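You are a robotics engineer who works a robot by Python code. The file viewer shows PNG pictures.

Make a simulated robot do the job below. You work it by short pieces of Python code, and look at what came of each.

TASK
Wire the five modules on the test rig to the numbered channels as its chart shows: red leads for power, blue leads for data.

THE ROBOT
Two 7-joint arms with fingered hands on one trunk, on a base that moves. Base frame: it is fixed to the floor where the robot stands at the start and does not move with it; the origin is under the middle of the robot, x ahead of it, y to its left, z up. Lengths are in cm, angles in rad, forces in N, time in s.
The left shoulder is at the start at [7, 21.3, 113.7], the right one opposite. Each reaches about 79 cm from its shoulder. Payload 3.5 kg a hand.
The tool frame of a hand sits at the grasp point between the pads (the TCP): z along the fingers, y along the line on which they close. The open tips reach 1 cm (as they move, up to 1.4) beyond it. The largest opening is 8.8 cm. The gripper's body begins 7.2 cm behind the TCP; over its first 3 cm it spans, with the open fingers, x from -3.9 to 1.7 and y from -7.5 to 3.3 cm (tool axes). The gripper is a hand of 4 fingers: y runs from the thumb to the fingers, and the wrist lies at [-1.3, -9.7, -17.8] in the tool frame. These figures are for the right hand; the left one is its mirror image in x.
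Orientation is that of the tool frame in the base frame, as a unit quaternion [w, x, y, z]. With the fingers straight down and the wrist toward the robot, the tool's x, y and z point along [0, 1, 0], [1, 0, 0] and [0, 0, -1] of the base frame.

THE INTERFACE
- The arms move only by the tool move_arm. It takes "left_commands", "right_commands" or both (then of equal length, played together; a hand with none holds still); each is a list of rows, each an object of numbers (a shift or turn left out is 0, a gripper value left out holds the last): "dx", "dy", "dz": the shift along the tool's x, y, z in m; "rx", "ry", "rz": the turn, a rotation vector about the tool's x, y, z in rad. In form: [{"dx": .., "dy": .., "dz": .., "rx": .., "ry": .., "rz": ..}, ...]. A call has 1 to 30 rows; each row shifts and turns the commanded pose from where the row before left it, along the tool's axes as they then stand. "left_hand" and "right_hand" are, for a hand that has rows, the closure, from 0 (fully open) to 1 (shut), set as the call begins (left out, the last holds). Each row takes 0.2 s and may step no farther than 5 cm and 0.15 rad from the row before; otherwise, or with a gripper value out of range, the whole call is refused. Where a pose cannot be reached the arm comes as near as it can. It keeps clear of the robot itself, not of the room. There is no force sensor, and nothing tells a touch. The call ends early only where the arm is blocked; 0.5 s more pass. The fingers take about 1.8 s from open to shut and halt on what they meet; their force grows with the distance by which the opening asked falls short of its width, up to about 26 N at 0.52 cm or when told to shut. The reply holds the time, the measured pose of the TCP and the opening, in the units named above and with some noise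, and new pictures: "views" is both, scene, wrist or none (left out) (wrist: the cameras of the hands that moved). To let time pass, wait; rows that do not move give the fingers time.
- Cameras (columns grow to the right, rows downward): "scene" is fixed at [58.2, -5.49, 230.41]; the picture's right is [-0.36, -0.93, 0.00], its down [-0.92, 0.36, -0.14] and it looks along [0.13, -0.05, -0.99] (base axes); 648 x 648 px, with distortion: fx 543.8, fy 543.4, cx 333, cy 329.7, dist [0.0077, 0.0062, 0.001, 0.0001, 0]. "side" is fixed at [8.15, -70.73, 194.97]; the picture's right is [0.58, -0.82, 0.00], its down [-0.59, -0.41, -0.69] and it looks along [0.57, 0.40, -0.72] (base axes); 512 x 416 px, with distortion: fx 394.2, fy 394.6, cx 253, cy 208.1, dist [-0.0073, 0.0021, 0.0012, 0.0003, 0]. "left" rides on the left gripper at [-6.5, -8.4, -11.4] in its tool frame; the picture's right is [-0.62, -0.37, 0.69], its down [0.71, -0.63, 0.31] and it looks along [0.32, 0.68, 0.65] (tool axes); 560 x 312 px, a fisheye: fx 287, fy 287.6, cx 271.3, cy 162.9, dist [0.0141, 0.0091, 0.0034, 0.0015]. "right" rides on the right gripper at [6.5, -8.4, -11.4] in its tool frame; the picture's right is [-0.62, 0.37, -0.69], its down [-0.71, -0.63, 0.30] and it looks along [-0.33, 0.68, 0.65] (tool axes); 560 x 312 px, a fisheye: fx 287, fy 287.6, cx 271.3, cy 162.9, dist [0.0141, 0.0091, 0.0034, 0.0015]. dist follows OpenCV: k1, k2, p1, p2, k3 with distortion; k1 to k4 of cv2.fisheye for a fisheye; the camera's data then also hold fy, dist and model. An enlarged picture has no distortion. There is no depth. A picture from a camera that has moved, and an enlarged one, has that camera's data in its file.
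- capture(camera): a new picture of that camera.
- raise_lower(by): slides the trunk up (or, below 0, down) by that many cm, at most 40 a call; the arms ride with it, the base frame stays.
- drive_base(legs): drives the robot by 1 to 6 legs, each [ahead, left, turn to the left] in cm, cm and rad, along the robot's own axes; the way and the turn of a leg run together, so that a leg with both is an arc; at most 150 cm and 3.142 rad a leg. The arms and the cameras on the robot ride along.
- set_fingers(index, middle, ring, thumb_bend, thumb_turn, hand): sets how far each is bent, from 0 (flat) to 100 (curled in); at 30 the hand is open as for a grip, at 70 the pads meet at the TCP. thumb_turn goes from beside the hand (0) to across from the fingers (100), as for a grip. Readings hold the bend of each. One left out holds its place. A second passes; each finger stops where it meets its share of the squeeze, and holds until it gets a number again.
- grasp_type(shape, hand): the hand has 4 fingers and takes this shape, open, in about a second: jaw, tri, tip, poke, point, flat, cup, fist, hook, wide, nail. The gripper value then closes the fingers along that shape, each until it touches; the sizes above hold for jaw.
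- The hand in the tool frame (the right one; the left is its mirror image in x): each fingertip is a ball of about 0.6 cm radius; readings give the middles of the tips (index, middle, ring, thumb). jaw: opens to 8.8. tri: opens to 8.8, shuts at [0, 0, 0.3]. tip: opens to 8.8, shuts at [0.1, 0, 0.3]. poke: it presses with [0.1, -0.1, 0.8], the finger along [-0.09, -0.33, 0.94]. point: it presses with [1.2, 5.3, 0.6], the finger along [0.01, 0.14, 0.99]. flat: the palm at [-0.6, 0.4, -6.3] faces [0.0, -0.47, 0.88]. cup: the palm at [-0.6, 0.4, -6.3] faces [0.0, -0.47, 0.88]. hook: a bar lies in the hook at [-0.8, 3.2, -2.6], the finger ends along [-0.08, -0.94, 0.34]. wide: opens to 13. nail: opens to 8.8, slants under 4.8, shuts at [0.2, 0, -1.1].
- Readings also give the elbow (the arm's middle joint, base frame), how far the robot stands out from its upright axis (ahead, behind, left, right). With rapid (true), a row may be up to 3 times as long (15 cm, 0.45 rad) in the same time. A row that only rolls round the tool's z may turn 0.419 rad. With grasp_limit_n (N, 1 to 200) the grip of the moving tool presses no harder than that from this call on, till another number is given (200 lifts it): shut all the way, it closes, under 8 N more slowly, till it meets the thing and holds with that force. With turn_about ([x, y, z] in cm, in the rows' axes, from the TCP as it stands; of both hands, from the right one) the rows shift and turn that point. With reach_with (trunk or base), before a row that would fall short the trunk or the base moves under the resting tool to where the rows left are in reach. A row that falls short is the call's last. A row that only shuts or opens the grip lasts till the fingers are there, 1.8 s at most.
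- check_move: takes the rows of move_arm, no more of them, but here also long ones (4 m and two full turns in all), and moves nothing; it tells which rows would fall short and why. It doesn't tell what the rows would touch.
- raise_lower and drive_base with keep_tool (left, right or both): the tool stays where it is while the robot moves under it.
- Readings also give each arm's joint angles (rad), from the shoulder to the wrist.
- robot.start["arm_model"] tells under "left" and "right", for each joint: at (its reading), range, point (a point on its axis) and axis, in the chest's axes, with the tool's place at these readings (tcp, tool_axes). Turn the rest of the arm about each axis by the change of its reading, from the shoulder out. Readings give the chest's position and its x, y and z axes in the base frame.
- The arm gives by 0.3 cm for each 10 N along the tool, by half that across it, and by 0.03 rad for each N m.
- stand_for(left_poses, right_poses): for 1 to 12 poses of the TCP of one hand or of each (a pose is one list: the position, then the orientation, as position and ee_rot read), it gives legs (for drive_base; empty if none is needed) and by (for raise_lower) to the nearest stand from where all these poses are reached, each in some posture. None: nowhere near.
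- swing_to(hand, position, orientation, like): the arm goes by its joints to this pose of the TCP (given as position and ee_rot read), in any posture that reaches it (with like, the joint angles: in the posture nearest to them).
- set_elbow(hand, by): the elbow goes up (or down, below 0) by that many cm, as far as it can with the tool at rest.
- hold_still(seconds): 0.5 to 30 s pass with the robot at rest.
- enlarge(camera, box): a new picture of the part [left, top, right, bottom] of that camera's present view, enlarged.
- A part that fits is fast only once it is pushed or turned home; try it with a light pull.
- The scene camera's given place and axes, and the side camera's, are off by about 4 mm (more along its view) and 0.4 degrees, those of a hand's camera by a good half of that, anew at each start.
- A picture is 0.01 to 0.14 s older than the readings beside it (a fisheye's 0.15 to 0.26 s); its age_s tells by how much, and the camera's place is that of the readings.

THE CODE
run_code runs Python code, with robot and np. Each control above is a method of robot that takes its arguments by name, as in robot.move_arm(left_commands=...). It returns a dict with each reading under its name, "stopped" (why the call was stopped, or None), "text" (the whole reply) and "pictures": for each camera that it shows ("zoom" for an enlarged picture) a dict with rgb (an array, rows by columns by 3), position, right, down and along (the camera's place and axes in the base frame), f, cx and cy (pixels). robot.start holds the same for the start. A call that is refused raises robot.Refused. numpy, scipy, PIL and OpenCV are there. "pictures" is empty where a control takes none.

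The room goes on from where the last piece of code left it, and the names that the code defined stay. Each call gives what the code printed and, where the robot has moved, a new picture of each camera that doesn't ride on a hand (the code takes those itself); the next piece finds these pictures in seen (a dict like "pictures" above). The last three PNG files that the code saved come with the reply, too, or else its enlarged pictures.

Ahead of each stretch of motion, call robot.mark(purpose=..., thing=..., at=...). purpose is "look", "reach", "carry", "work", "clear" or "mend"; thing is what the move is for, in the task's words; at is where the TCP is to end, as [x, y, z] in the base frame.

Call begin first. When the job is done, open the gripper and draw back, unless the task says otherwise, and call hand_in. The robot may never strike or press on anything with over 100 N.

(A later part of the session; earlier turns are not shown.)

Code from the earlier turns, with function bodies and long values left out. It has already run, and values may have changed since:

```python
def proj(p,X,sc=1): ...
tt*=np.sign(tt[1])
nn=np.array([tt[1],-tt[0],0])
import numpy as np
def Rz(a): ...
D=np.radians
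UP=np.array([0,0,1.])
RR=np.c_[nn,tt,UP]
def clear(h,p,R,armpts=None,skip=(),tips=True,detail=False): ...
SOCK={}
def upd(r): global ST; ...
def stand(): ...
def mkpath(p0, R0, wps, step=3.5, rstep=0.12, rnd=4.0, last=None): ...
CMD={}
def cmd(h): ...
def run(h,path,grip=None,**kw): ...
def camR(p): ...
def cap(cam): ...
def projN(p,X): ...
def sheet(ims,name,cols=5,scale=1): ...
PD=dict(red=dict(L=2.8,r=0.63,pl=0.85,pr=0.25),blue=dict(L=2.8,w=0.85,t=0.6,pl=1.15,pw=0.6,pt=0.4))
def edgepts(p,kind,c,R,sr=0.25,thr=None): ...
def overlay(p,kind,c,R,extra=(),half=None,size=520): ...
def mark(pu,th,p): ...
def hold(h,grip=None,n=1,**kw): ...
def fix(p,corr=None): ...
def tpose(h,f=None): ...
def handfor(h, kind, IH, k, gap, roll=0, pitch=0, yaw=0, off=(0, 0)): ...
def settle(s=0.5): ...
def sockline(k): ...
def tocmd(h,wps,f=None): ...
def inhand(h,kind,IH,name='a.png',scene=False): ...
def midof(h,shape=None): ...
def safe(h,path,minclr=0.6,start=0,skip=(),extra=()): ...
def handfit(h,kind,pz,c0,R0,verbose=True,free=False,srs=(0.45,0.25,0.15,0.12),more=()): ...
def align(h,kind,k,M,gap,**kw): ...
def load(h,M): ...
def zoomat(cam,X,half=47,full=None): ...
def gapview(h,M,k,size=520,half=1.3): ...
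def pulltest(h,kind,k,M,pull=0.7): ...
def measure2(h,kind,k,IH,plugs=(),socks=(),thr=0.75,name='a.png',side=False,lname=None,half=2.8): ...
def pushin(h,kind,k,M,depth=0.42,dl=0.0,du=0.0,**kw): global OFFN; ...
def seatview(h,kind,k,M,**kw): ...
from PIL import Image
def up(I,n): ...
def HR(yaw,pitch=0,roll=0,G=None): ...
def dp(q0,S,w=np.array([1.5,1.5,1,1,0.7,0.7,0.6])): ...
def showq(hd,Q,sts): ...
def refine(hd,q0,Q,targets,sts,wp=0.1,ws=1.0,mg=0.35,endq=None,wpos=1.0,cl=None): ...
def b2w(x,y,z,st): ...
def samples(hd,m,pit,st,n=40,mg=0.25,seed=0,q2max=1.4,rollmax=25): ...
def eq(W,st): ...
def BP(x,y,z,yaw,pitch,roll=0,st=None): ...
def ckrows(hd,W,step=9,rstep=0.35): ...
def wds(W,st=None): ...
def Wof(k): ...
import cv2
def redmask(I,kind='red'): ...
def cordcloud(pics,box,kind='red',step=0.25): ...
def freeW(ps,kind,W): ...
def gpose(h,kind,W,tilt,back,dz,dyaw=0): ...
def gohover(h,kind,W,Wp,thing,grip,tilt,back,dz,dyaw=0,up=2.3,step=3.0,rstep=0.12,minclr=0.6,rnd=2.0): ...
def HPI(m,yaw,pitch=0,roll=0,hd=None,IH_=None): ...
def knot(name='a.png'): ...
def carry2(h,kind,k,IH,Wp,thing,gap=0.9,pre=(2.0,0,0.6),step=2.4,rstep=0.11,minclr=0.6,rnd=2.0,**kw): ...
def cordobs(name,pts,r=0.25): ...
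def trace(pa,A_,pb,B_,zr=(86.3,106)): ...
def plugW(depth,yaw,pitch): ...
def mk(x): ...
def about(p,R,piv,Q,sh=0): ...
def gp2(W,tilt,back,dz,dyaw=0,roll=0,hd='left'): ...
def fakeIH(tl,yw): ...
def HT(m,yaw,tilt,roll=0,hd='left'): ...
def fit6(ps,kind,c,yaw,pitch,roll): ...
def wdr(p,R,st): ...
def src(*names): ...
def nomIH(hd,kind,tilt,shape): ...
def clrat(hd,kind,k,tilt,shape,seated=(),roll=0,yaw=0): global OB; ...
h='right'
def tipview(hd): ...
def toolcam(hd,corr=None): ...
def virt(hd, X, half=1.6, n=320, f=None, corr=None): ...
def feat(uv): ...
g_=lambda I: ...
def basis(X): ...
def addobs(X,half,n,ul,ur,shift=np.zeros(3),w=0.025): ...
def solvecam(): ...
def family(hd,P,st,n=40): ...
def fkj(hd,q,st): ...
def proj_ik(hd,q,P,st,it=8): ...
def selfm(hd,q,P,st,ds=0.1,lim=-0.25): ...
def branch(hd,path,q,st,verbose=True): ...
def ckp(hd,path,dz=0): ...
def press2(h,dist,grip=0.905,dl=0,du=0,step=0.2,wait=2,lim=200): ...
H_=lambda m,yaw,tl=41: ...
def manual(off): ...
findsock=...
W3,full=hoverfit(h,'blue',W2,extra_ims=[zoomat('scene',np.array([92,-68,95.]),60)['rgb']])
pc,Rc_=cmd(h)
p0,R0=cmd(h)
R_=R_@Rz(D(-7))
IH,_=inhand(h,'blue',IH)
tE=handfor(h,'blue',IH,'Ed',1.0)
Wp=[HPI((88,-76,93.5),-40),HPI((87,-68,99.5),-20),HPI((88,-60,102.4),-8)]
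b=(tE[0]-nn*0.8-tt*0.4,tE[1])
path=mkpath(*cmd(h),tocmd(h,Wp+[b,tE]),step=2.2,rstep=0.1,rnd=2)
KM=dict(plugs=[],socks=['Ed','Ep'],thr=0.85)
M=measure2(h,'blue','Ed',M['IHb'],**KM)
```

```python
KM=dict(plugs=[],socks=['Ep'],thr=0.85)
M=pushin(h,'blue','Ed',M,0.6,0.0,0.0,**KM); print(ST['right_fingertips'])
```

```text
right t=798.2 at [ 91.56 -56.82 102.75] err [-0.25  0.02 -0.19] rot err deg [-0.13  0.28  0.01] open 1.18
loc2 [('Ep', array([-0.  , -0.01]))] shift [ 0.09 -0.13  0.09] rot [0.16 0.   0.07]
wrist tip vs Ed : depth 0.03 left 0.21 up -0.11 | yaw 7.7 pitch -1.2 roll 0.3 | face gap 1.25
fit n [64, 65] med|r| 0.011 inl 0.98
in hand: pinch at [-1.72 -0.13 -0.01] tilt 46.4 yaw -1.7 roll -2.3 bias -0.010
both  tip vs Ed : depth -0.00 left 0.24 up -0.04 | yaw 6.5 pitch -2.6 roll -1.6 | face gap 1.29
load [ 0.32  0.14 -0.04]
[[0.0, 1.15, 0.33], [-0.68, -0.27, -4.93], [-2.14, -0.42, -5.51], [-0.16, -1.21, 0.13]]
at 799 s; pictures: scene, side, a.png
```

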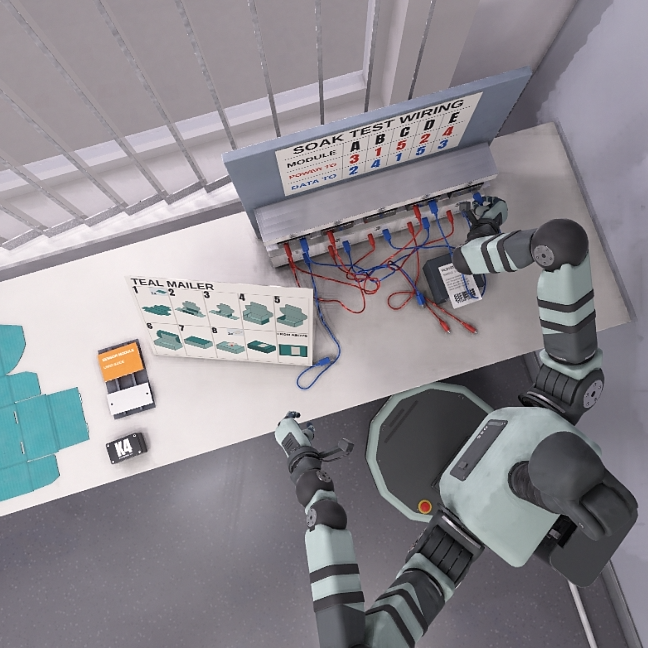

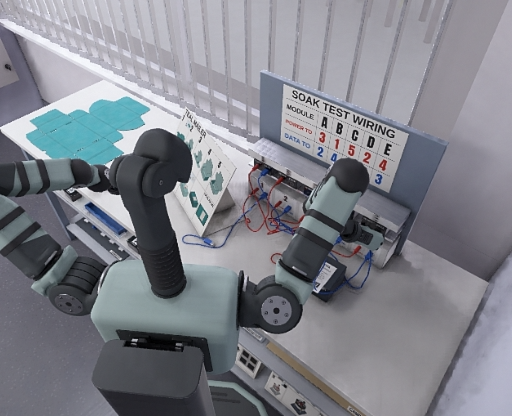

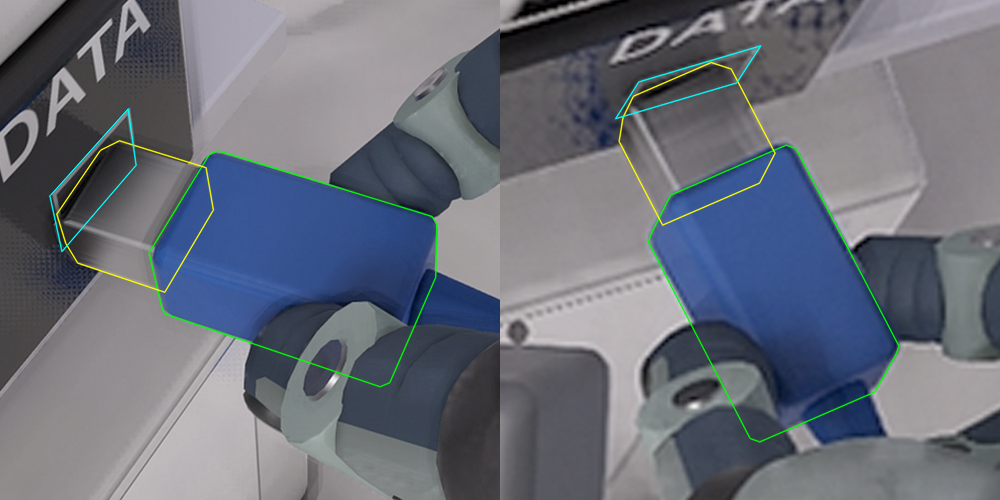

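```python
pc,Rc_=cmd(h); mark('mend','blue lead for E DATA',pc-nn*0.8)
run(h,[(pc-nn*0.4,Rc_),(pc-nn*0.85,Rc_)]); settle()
KM=dict(plugs=[],socks=['Ed','Ep'],thr=0.85)
M=measure2(h,'blue','Ed',M['IHb'],**KM); print(ST['right_fingertips'])
```

```text
right t=800.1 at [ 90.96 -56.57 102.57] err [ 0.    0.21 -0.37] rot err deg [-0.06  0.06  0.16] open 1.26
loc2 [('Ed', array([-0.01,  0.02])), ('Ep', array([ 0.01, -0.02]))] shift [ 0.15 -0.18 -0.02] rot [ 0.13 -0.02  0.06]
wrist tip vs Ed : depth -0.28 left -0.07 up 0.05 | yaw -1.6 pitch 1.7 roll 1.3 | face gap 1.58
fit n [63, 64] med|r| 0.004 inl 0.97
in hand: pinch at [-1.98 -0.11 -0.07] tilt 44.1 yaw 7.8 roll -0.1 bias -0.000
both  tip vs Ed : depth -0.29 left -0.08 up 0.04 | yaw -2.8 pitch -0.1 roll 0.8 | face gap 1.59
[[0.0, 1.15, 0.33], [-0.68, -0.27, -4.93], [-2.14, -0.42, -5.51], [0.26, -1.28, 0.21]]
at 801 s; pictures: scene, side, a.png
```

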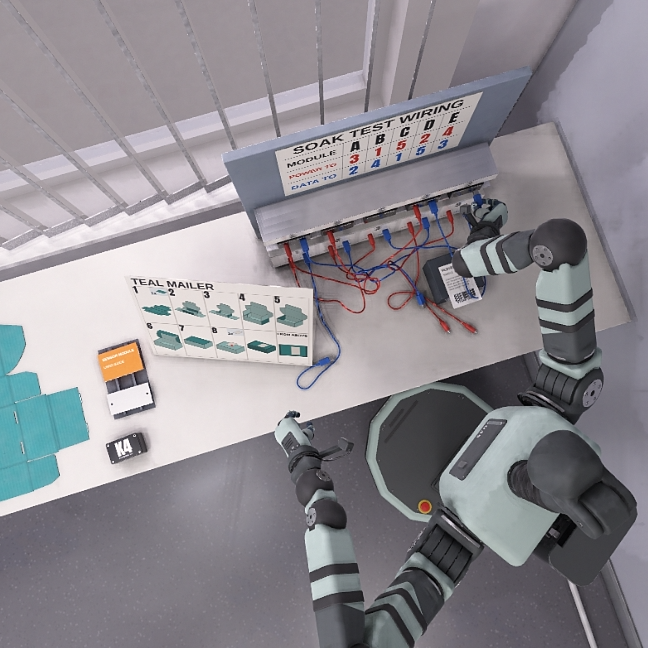

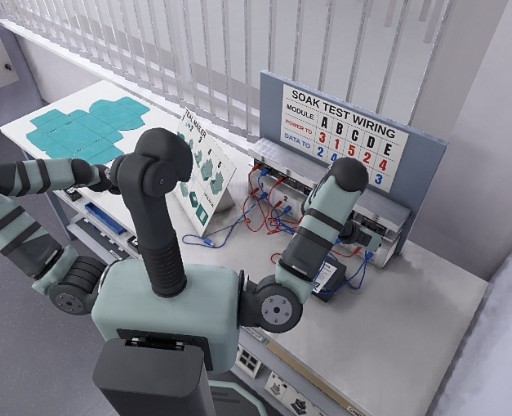

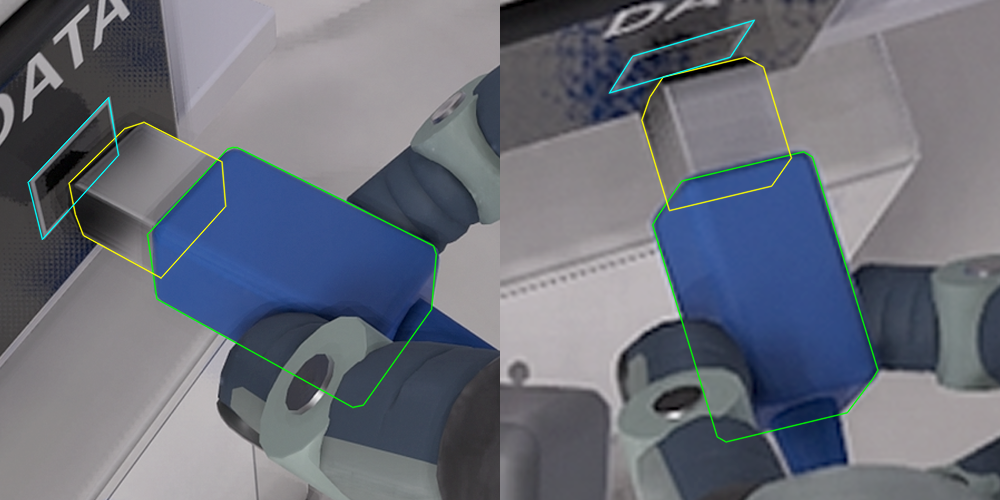

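```python
sd_=zoomat('side',SOCK['Ed'],43); fl=cap('left'); print(proj(fix(fl),SOCK['Ed']))
f=M['full']; z=zoomat(h,SOCK['Ed']-nn*0.3,47,cap(h)); z['dx']=f['dx']
A=overlay(sd_,'blue',*M['Wb'],extra=[sockline('Ed')],size=700,half=4)
q=fix(z); I=np.ascontiguousarray(g_(up(z['rgb'],1100))); k_=1100/z['rgb'].shape[1]
c,R=M['Wb']; T=np.array([[1.3,sy*0.5,sz*0.3] for sy,sz in((1,1),(1,-1),(-1,-1),(-1,1))]); T2=np.array([[1.2,sy*0.6,sz*0.4] for sy,sz in((1,1),(1,-1),(-1,-1),(-1,1))])
for TT,col in((T,(255,255,0)),(T2,(0,255,0))):
    X=c+TT@R.T; Xm=X-2*((X-SOCK['Ed'])@nn)[:,None]*nn
    for Y in(X,Xm):
        for u in projN(q,Y): cv2.circle(I,(int(u[0]*k_),int(u[1]*k_)),2,col,-1)
sheet([A,I],'a.png',2)
```

```text
[628.62 -27.77]
at 801 s; pictures: none, as the robot has not moved
```

```python
Image.fromarray(A).save('a.png'); Image.fromarray(I).save('b.png')
```

```text
at 801 s; pictures: a.png, b.png
```

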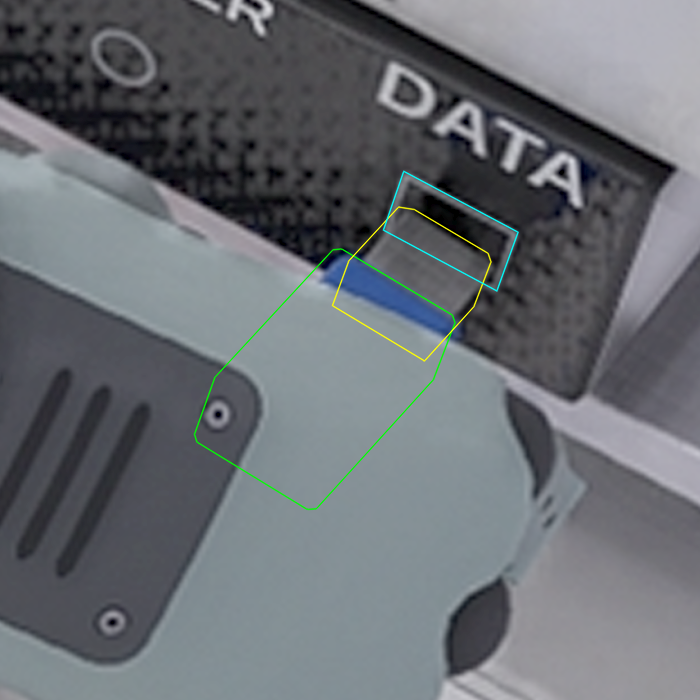

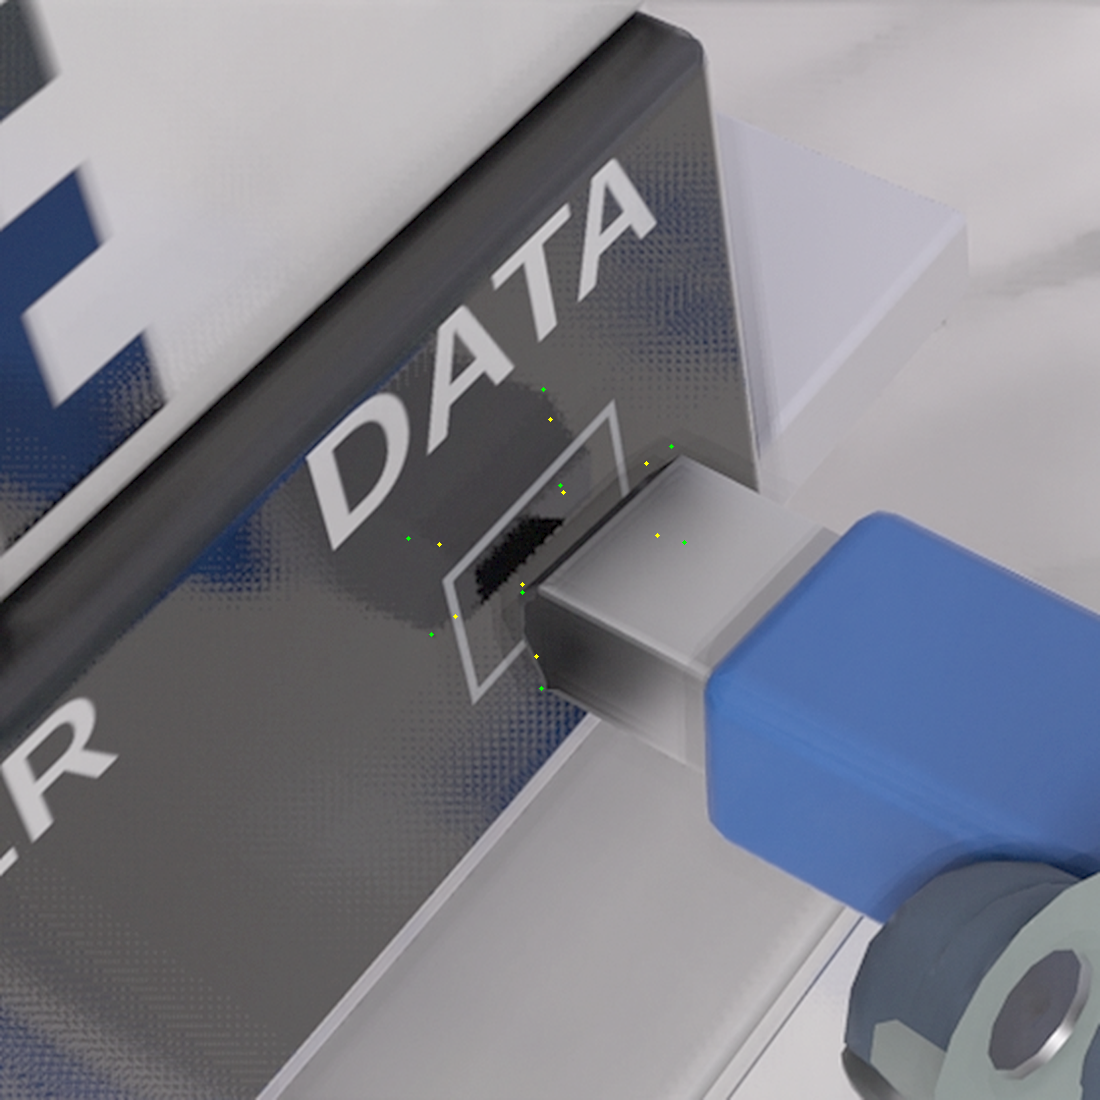

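```python
X_,sc_,uv,J=findsock(sd_,'Ep'); print('side Ep',sc_,RR.T@(X_-SOCK['Ep']))
X3,sc3,uv3,J3=findsock(sd_,'Ed'); print('side Ed',sc3,RR.T@(X3-SOCK['Ed']))
sd_['dx']=np.r_[camR(sd_).T@(SOCK['Ep']-X_),0,0,0]
L=edgepts(sd_,'blue',*M['Wb'],0.25); q=fix(sd_); c,R=M['Wb']
print([(np.round(e[0],1).tolist(),round(float((projN(q,c+R@e[0])-e[1])@e[2]/e[3]),3)) for e in L])
IH3,W3=handfit(h,'blue',M['pz'],*M['IHb'],more=[sd_,sd_,sd_],srs=(0.25,0.2,0.15,0.12))
e=RR.T@(W3[0]+W3[1][:,0]*1.3-SOCK['Ed']); a_=RR.T@W3[1]; print(e,np.degrees(np.arcsin([a_[1,0],a_[2,0],a_[2,1]])))
sheet([overlay(p,'blue',*W3,extra=[sockline('Ed')],size=600,half=2.6) for p in(M['pz'],sd_,M['scene'])],'a.png',3)
```

```text
side Ep 1.0712237358093262 [-0.    0.   -0.02]
side Ed 0.8925683498382568 [-0.   -0.02 -0.01]
[([-0.1, -0.8, 0.5], -0.033), ([-0.1, -0.8, 0.4], -0.061), ([-0.1, -0.8, 0.2], -0.103), ([-0.5, 0.8, 0.5], 0.081), ([-0.4, 0.8, 0.5], 0.099), ([-0.3, 0.8, 0.5], 0.099), ([-0.1, 0.8, 0.5], 0.101), ([-0.1, 0.7, 0.6], 0.078), ([0.0, 0.7, 0.5], 0.04), ([0.0, 0.6, 0.5], -0.005), ([0.0, 0.5, 0.5], -0.008), ([0.0, 0.4, 0.5], -0.006), ([0.0, 0.3, 0.5], -0.005), ([0.0, 0.2, 0.5], -0.004), ([0.0, 0.1, 0.5], -0.001), ([0.0, -0.0, 0.5], 0.0), ([0.0, -0.1, 0.5], 0.018), ([0.0, -0.2, 0.5], 0.019), ([0.0, -0.3, 0.5], 0.018), ([0.0, -0.4, 0.5], 0.02), ([0.0, -0.5, 0.5], 0.005), ([0.0, -0.6, 0.5], 0.02), ([0.0, -0.7, 0.5], 0.038), ([-0.1, -0.8, 0.5], -0.007)]
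fit n [64, 23, 23, 23] med|r| 0.009 inl 0.97
in hand: pinch at [-2.03 -0.03  0.05] tilt 42.6 yaw 7.3 roll 1.2 bias 0.003
[-0.25 -0.12  0.01] [-2.28  1.32  2.28]
at 801 s; pictures: a.png
```

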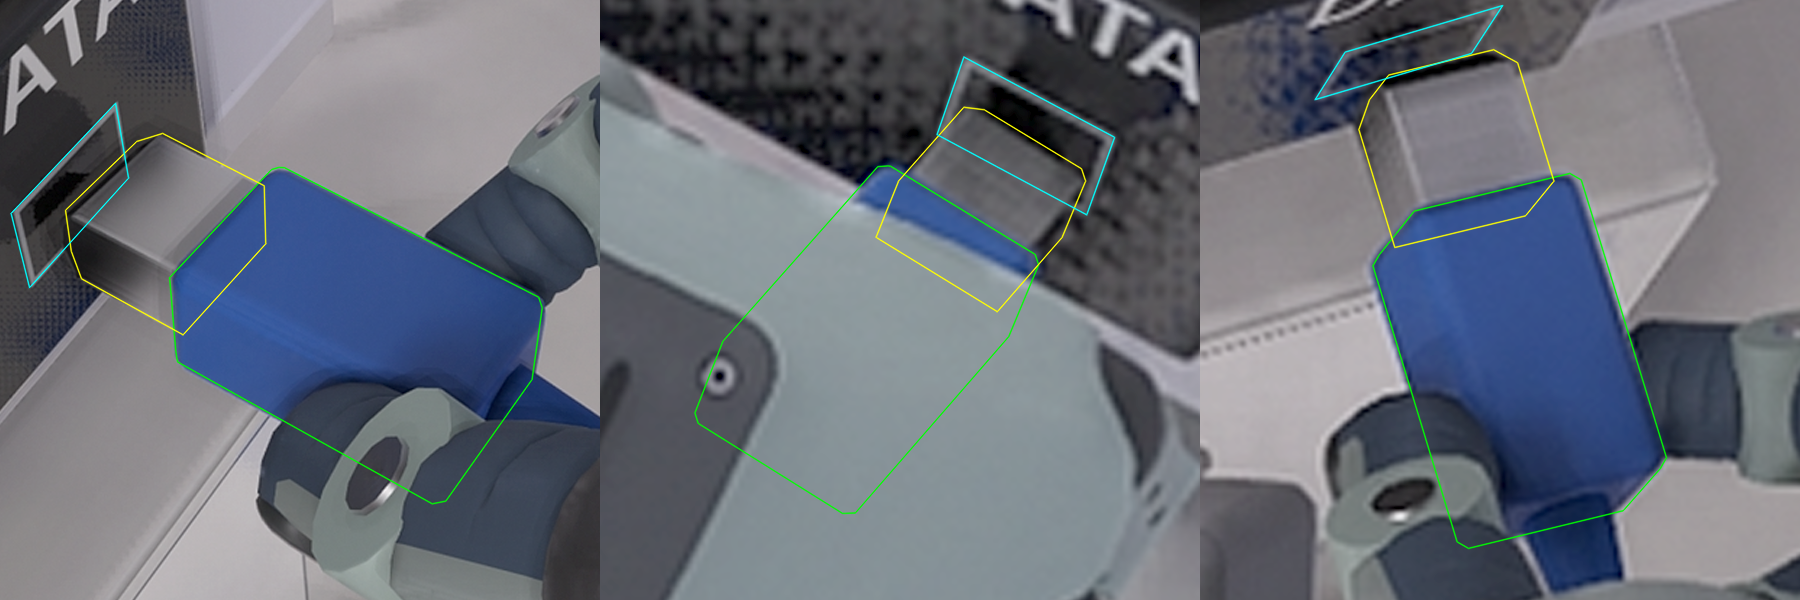

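```python
def measure3(h,kind,k,IH,ref,name='a.png',**kw):
    M=measure2(h,kind,k,IH,name=None,**kw); s_=zoomat('side',SOCK[k],43)
    if ref:
        X_,sc_,uv,J=findsock(s_,ref)
        if sc_>0.85: s_['dx']=np.r_[camR(s_).T@(SOCK[ref]-X_),0,0,0]
    M['IHb'],M['Wb']=handfit(h,kind,M['pz'],*M['IHb'],more=[s_,s_,M['scene']],srs=(0.25,0.2,0.15,0.12)); W3=M['Wb']
    M['eb']=e=RR.T@(W3[0]+W3[1][:,0]*PD[kind]['pl']-SOCK[k]); a_=RR.T@W3[1]; print('three',e,np.degrees(np.arcsin([a_[1,0],a_[2,0],a_[2,1]])))
    if name: sheet([overlay(p,kind,*W3,extra=[sockline(k)],size=600,half=2.6) for p in(M['pz'],s_,M['scene'])],name,3)
    return M
M['IHb']=IH3
align(h,'blue','Ed',M,0.1,yaw=-0.7,pitch=0,roll=0.8)
M=measure3(h,'blue','Ed',M['IHb'],'Ep',plugs=[],socks=['Ep'],thr=0.85); print(ST['right_fingertips'])
```

```text
seated clr {'rigtop': 1.8, 'mod4': 1.3}
right t=801.3 at [ 91.15 -56.53 102.59] err [ 0.03  0.23 -0.43] rot err deg [-0.06  0.02  0.05] open 1.24
loc2 [('Ep', array([ 0.  , -0.01]))] shift [-0.   -0.17  0.05] rot [0.13 0.1  0.03]
wrist tip vs Ed : depth -0.16 left 0.18 up -0.07 | yaw 1.8 pitch -0.4 roll -0.3 | face gap 1.46
fit n [64, 65] med|r| 0.007 inl 0.98
in hand: pinch at [-1.95 -0.08 -0.1 ] tilt 43.6 yaw 4.8 roll -0.4 bias -0.011
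both  tip vs Ed : depth -0.19 left 0.24 up -0.00 | yaw 1.7 pitch -1.1 roll -0.9 | face gap 1.49
fit n [64, 65] med|r| 0.006 inl 0.98
in hand: pinch at [-1.95 -0.08 -0.1 ] tilt 43.6 yaw 4.7 roll -0.5 bias -0.011
three [-0.19  0.24 -0.  ] [ 1.75 -1.03 -0.96]
[[0.06, 1.08, 0.48], [-0.68, -0.27, -4.93], [-2.14, -0.42, -5.51], [0.08, -1.31, 0.17]]
at 802 s; pictures: scene, side, a.png
```

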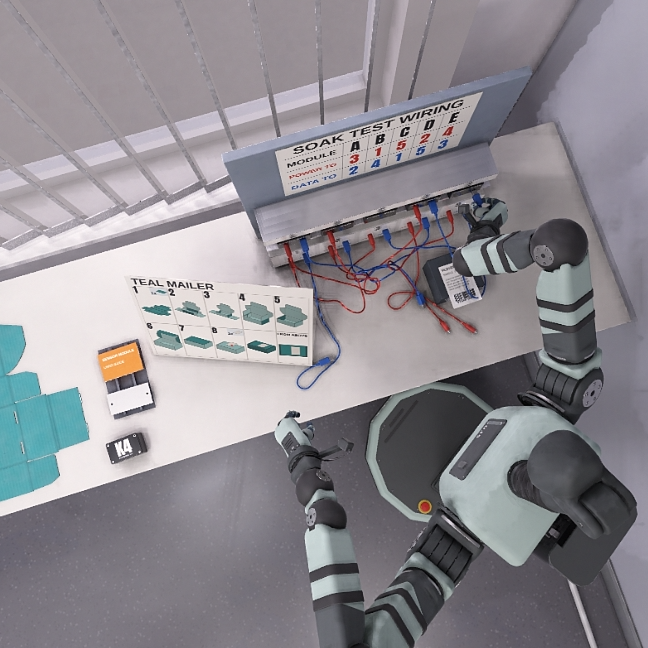

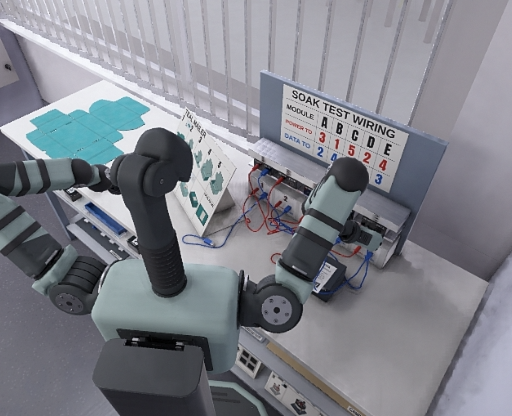

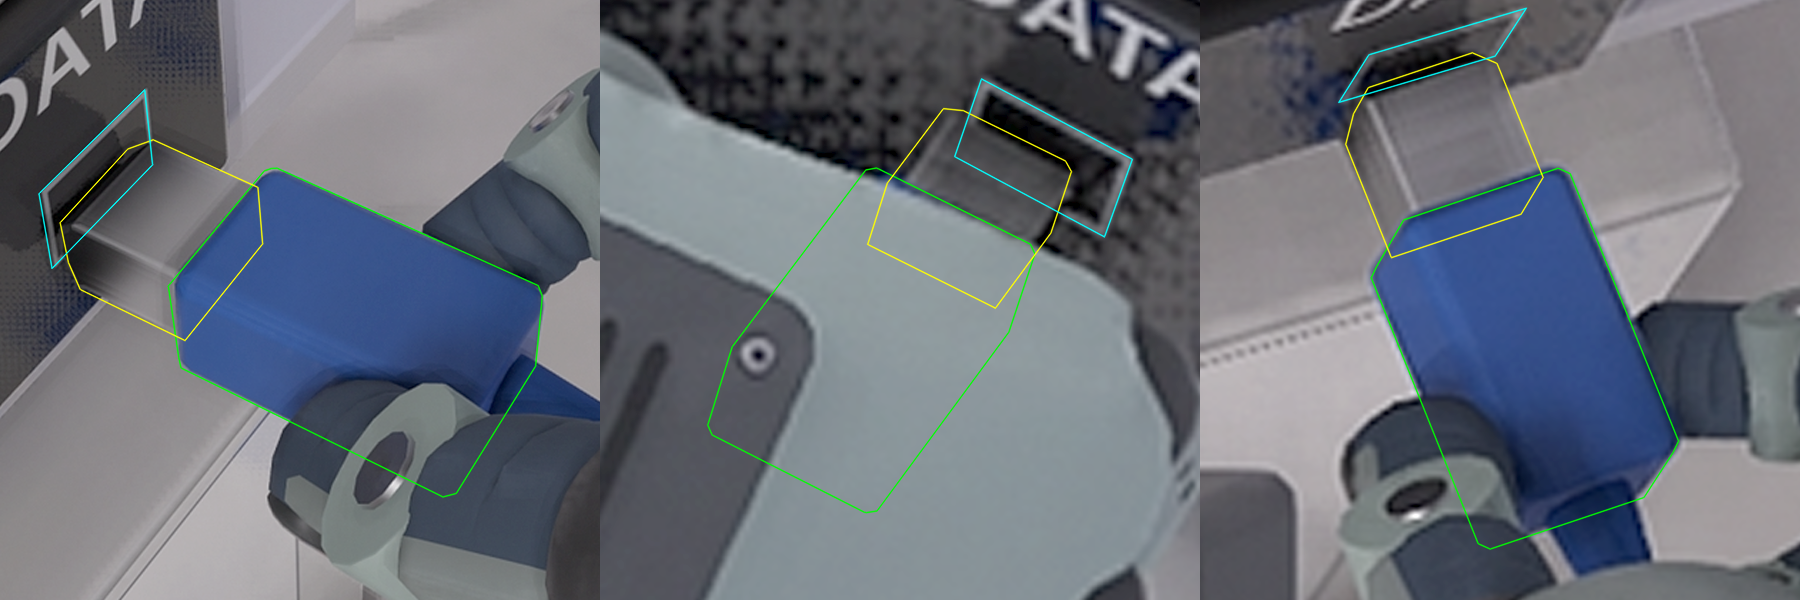

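```python
pc,Rc_=cmd(h); a=pc-tt*0.19+UP*0.07
run(h,[(a,Rc_)]); settle()
M=measure3(h,'blue','Ed',M['IHb'],'Ep',plugs=[],socks=['Ep','Ed'],thr=0.85); print(ST['right_fingertips'])
```

```text
right t=802.4 at [ 91.11 -56.8  102.76] err [ 0.01  0.15 -0.33] rot err deg [-0.06  0.02  0.05] open 1.06
loc2 [('Ep', array([ 0.  , -0.01])), ('Ed', array([-0.,  0.]))] shift [ 0.08 -0.14  0.05] rot [0.14 0.03 0.05]
wrist tip vs Ed : depth -0.12 left 0.06 up 0.02 | yaw 3.9 pitch -0.3 roll -0.4 | face gap 1.42
fit n [64, 65] med|r| 0.005 inl 1.00
in hand: pinch at [-1.97 -0.05 -0.02] tilt 43.2 yaw 3.1 roll -0.8 bias -0.002
both  tip vs Ed : depth -0.13 left 0.06 up 0.03 | yaw 3.5 pitch -0.8 roll -1.3 | face gap 1.43
fit n [64, 65] med|r| 0.005 inl 1.00
in hand: pinch at [-1.97 -0.05 -0.02] tilt 43.2 yaw 3.1 roll -0.8 bias -0.002
three [-0.13  0.06  0.03] [ 3.49 -0.76 -1.26]
[[0.06, 1.08, 0.48], [-0.68, -0.27, -4.93], [-2.14, -0.42, -5.51], [0.08, -1.31, 0.17]]
at 803 s; pictures: scene, side, a.png
```

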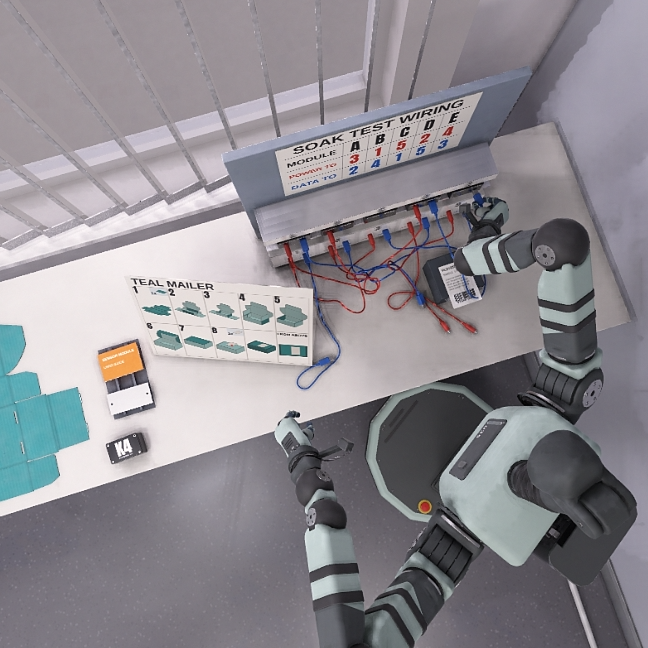

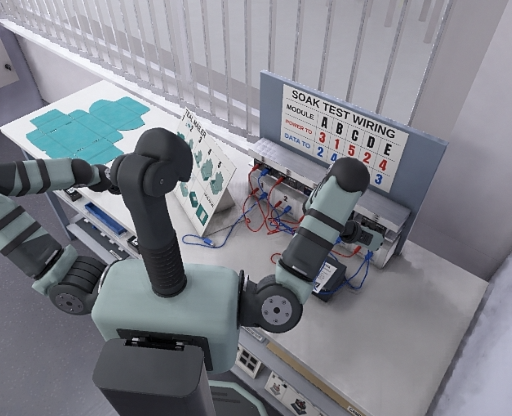

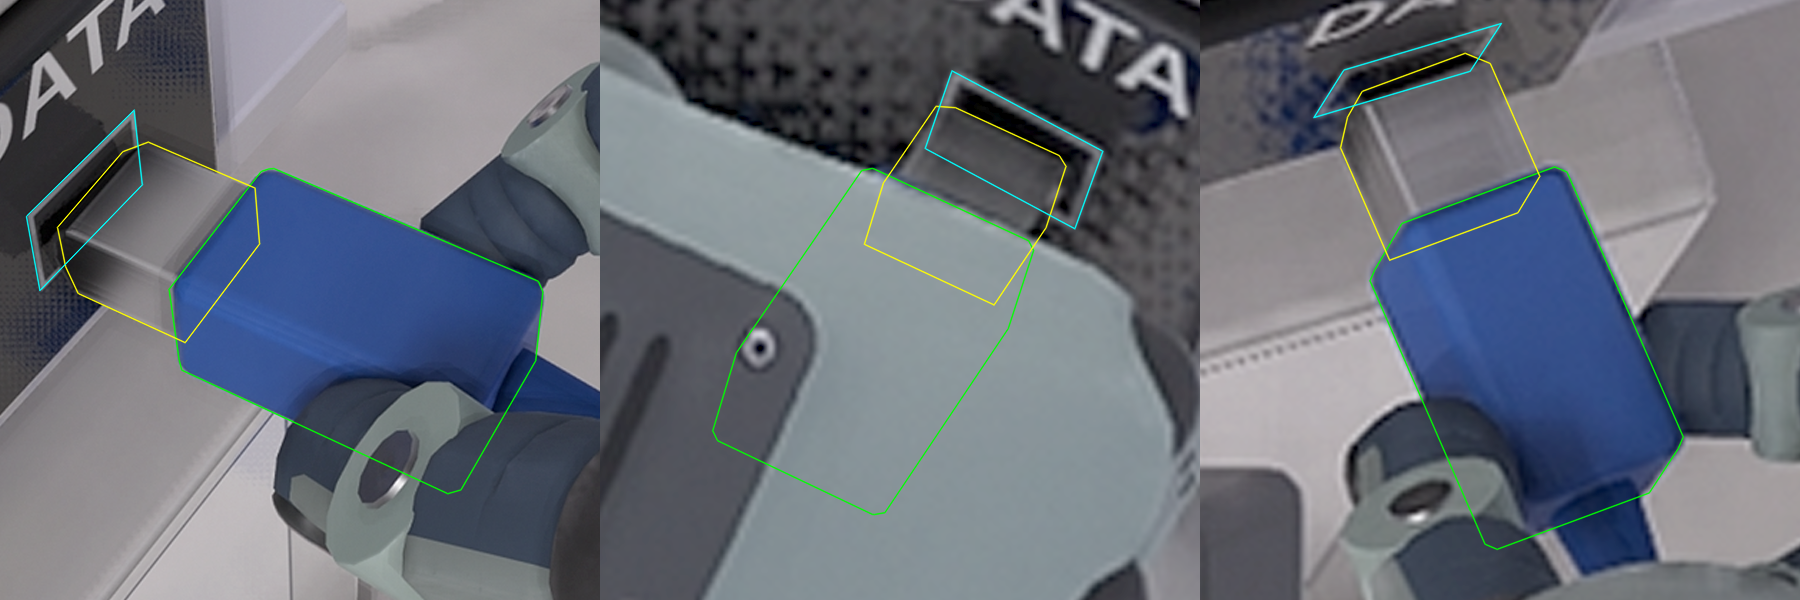

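```python
KM=dict(plugs=[],socks=['Ep'],thr=0.85)
OFFN=RR.T@(CMD[h][0]-tpose(h,M['full'])[0]); pc,Rc_=cmd(h); mark('work','plug into Ed',pc+nn*1.4)
run(h,[(pc-tt*0.09+nn*0.08+UP*0.01,Rc_),(pc-tt*0.09+nn*0.28+UP*0.01,Rc_),(pc-tt*0.05+nn*0.5+UP*0.01,Rc_)]); settle()
M=measure2(h,'blue','Ed',M['IHb'],**KM); load(h,M); print(ST['right_fingertips'])
```

```text
right t=803.7 at [ 91.48 -56.93 102.84] err [-0.12  0.11 -0.26] rot err deg [-0.06  0.02  0.05] open 1.05
loc2 [('Ep', array([-0.  , -0.01]))] shift [ 0.19 -0.19  0.16] rot [ 0.27 -0.03  0.13]
wrist tip vs Ed : depth 0.15 left 0.03 up 0.12 | yaw 4.6 pitch 0.0 roll -0.5 | face gap 1.15
fit n [64, 66] med|r| 0.007 inl 0.95
in hand: pinch at [-1.94 -0.07 -0.06] tilt 45.0 yaw 3.5 roll -0.8 bias -0.007
both  tip vs Ed : depth 0.15 left -0.00 up 0.07 | yaw 3.0 pitch -2.5 roll -1.4 | face gap 1.15
load [ 0.19  0.01 -0.09]
[[0.06, 1.08, 0.48], [-0.68, -0.27, -4.93], [-2.14, -0.42, -5.51], [0.08, -1.31, 0.17]]
at 804 s; pictures: scene, side, a.png
```

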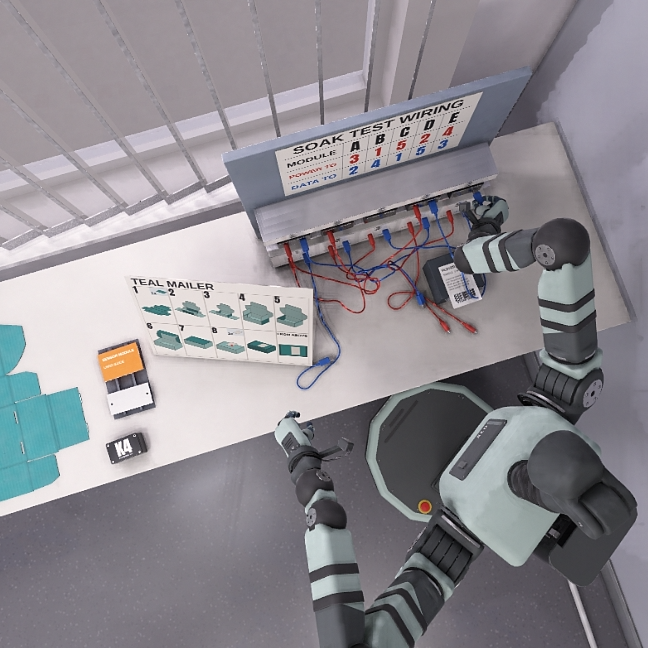

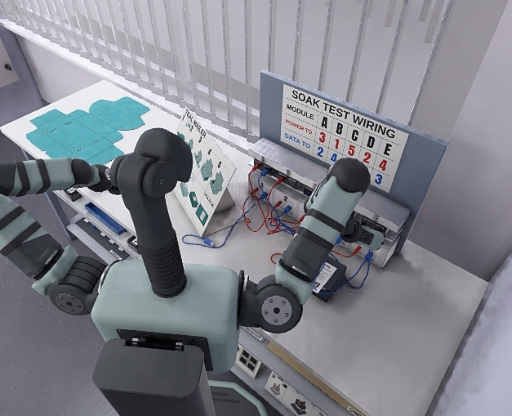

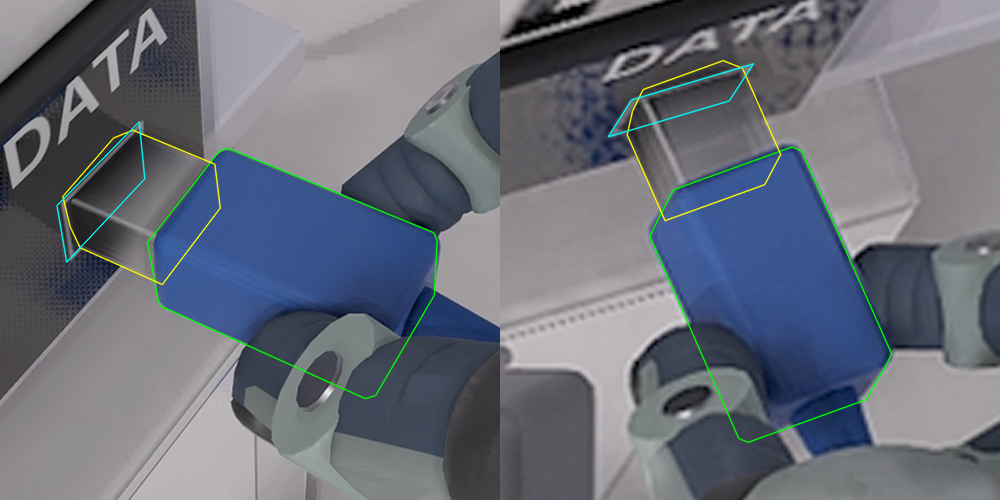

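```python
pc,Rc_=cmd(h)
run(h,[(pc+tt*0.03+nn*0.2,Rc_),(pc+tt*0.14+nn*0.38-UP*0.03,Rc_),(pc+tt*0.24+nn*0.52-UP*0.05,Rc_)]); settle()
M=measure2(h,'blue','Ed',M['IH'],**KM); load(h,M); print(ST['right_fingertips'])
```

```text
right t=805.4 at [ 91.99 -56.64 102.79] err [-0.14  0.2  -0.26] rot err deg [-0.02  0.17 -0.06] open 1.12
loc2 [('Ep', array([-0.  , -0.01]))] shift [ 0.1  -0.1   0.08] rot [ 0.14 -0.02  0.06]
wrist tip vs Ed : depth 0.64 left 0.03 up -0.01 | yaw 3.9 pitch -0.8 roll -0.6 | face gap 0.66
fit n [64, 65] med|r| 0.005 inl 0.99
in hand: pinch at [-1.89  0.01 -0.01] tilt 43.7 yaw 3.0 roll -1.2 bias -0.002
both  tip vs Ed : depth 0.64 left 0.00 up -0.04 | yaw 3.3 pitch -1.3 roll -1.6 | face gap 0.66
load [ 0.18  0.14 -0.  ]
[[0.22, 1.1, 0.36], [-0.68, -0.27, -4.93], [-2.14, -0.42, -5.51], [0.09, -1.26, 0.14]]
at 806 s; pictures: scene, side, a.png
```

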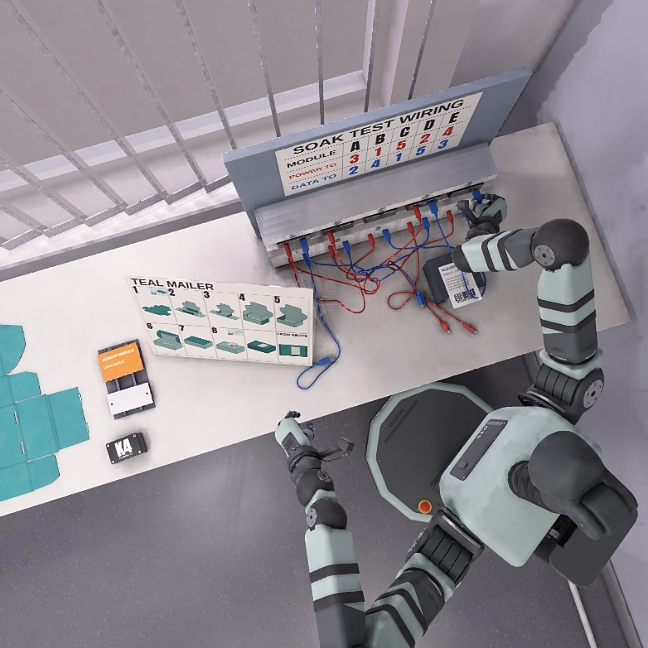

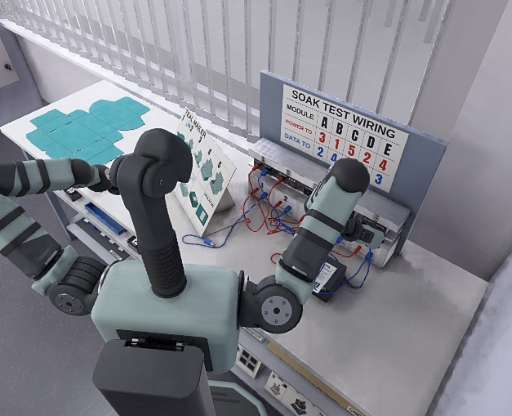

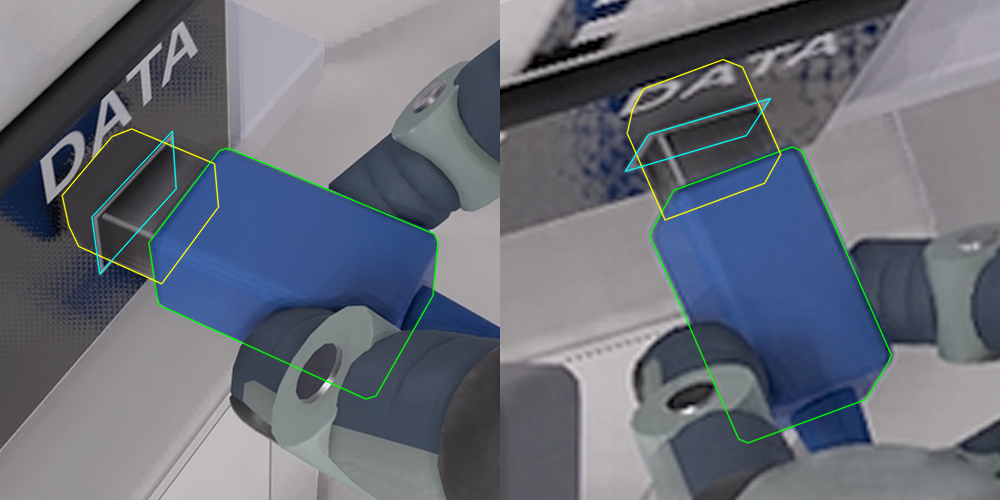

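```python
pc,Rc_=cmd(h); a=pc+tt*0.22-UP*0.05
run(h,[(pc+tt*0.12,Rc_),(a,Rc_),(a,Rc_)]+mkpath(a,Rc_,[(a+nn*1.45+tt*0.22-UP*0.08,Rc_)],step=0.25),grip=1.0,grasp_limit_n=23); settle()
M['IHb']=M['IH']; M=seatview(h,'blue','Ed',M,**KM); print(ST['right_fingertips'],ST['right_opening'])
```

```text
right t=808.2 at [ 92.93 -56.54 102.72] err [-0.68 -0.02 -0.2 ] rot err deg [-0.23  0.53 -0.51] open 0.92
loc2 [('Ep', array([-0.  , -0.01]))] shift [ 0.1  -0.12  0.08] rot [ 0.16 -0.    0.06]
wrist tip vs Ed : depth 1.24 left 0.05 up 0.09 | yaw -0.0 pitch 0.3 roll -0.6 | face gap 0.06
fit n [63, 63] med|r| 0.007 inl 1.00
in hand: pinch at [-1.65 -0.06 -0.04] tilt 42.4 yaw 6.7 roll -1.2 bias -0.007
both  tip vs Ed : depth 1.20 left 0.09 up 0.17 | yaw -0.7 pitch -0.3 roll -1.8 | face gap 0.10
load [ 0.84  0.25 -0.26]
{'rigtop': 1.5, 'mod4': 1.0}
[[0.02, 1.17, 0.34], [-0.68, -0.27, -4.93], [-2.14, -0.42, -5.51], [-0.06, -1.12, 0.17]] 0.92
at 809 s; pictures: scene, side, a.png
```

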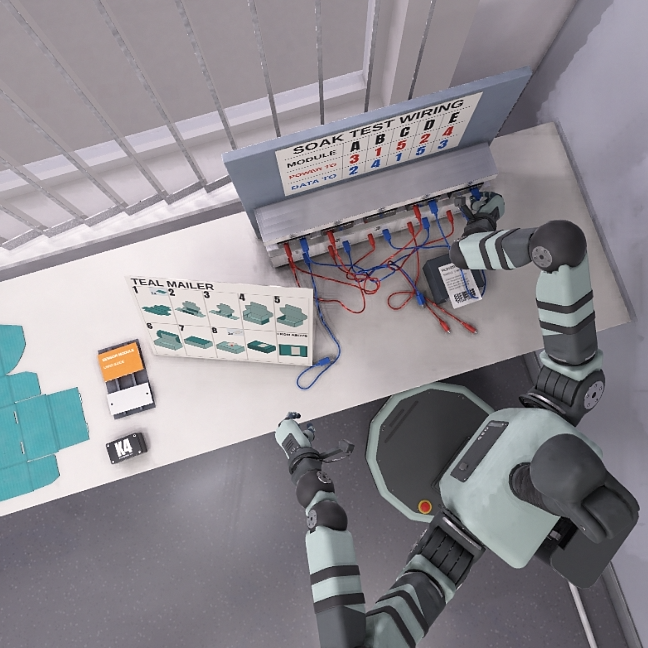

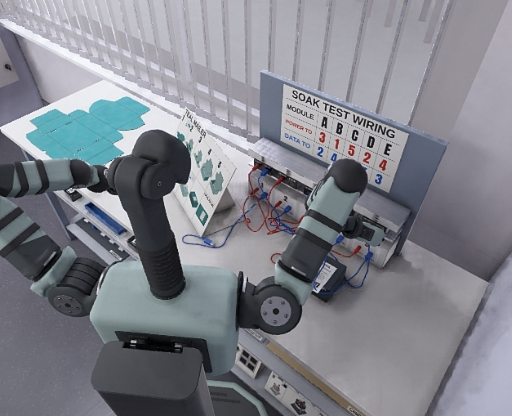

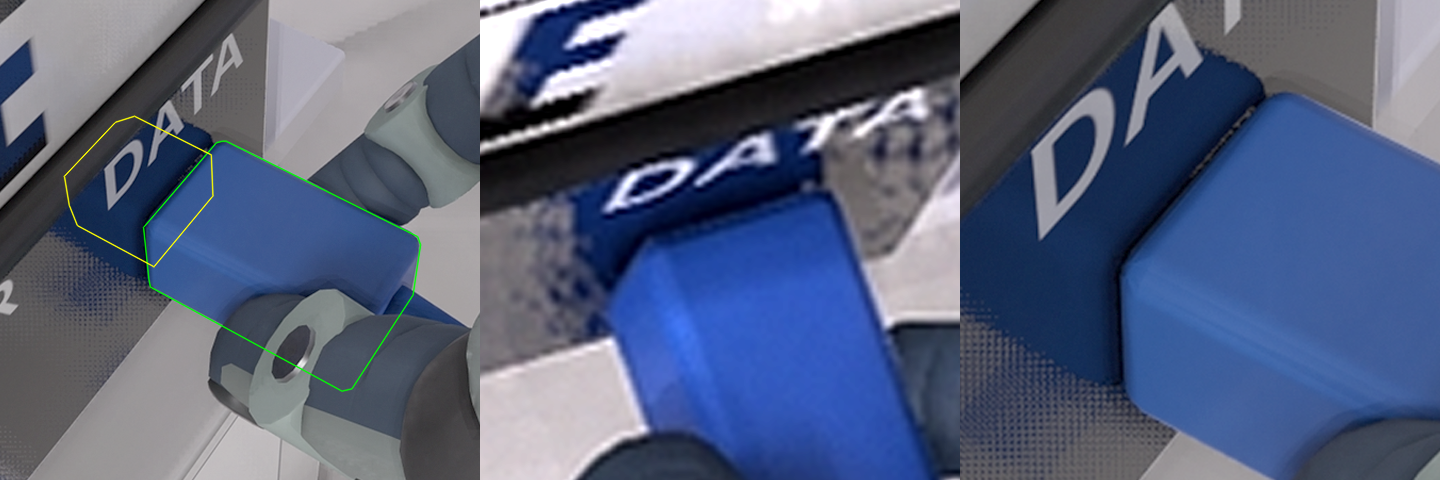

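```python
press2(h,0.16,grip=1.0,dl=0.0,du=0.0,wait=0,lim=25,step=0.16)
M['IHb']=M['IH']; M=measure2(h,'blue','Ed',M['IHb'],name=None,**KM); M['IHb']=M['IH']; g0=gapview(h,M,'Ed',600,1.2)
pulltest(h,'blue','Ed',M,0.75)
M2=measure2(h,'blue','Ed',(M['IH'][0]+M['IH'][1][:,0]*0.45,M['IH'][1]),name=None,**KM); M2['IHb']=M2['IH']
sheet([g0,gapview(h,M2,'Ed',600,1.2)],'b.png',2)
```

```text
right t=809.4 at [ 92.9  -56.61 102.84] err [-0.87 -0.08 -0.08] rot err deg [-0.23  0.53 -0.51] open 0.98
loc2 [('Ep', array([-0.  , -0.01]))] shift [ 0.13 -0.15  0.1 ] rot [ 0.2  -0.01  0.07]
wrist tip vs Ed : depth 1.27 left 0.03 up 0.05 | yaw 0.3 pitch 0.1 roll -0.8 | face gap 0.03
fit n [62, 63] med|r| 0.007 inl 1.00
in hand: pinch at [-1.48 -0.09  0.  ] tilt 42.5 yaw 6.5 roll -1.4 bias -0.006
both  tip vs Ed : depth 1.22 left 0.08 up 0.14 | yaw -0.5 pitch -0.3 roll -2.1 | face gap 0.08
right t=811.6 at [ 92.39 -56.58 102.81] err [ 0.19 -0.01 -0.22] rot err deg [ 0.15 -0.19  0.13] open 1.1
hand moved [-0.67  0.05 -0.16]
loc2 [('Ep', array([-0.  , -0.01]))] shift [ 0.14 -0.08  0.09] rot [ 0.15 -0.05  0.07]
wrist tip vs Ed : depth 1.26 left 0.00 up 0.03 | yaw -0.6 pitch 0.1 roll -0.5 | face gap 0.04
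fit n [65, 68] med|r| 0.005 inl 0.98
in hand: pinch at [-1.95 -0.13 -0.08] tilt 44.0 yaw 8.2 roll -1.4 bias -0.007
both  tip vs Ed : depth 1.20 left 0.05 up 0.11 | yaw -1.7 pitch -1.3 roll -2.0 | face gap 0.10
at 812 s; pictures: scene, side, a.png, b.png
```

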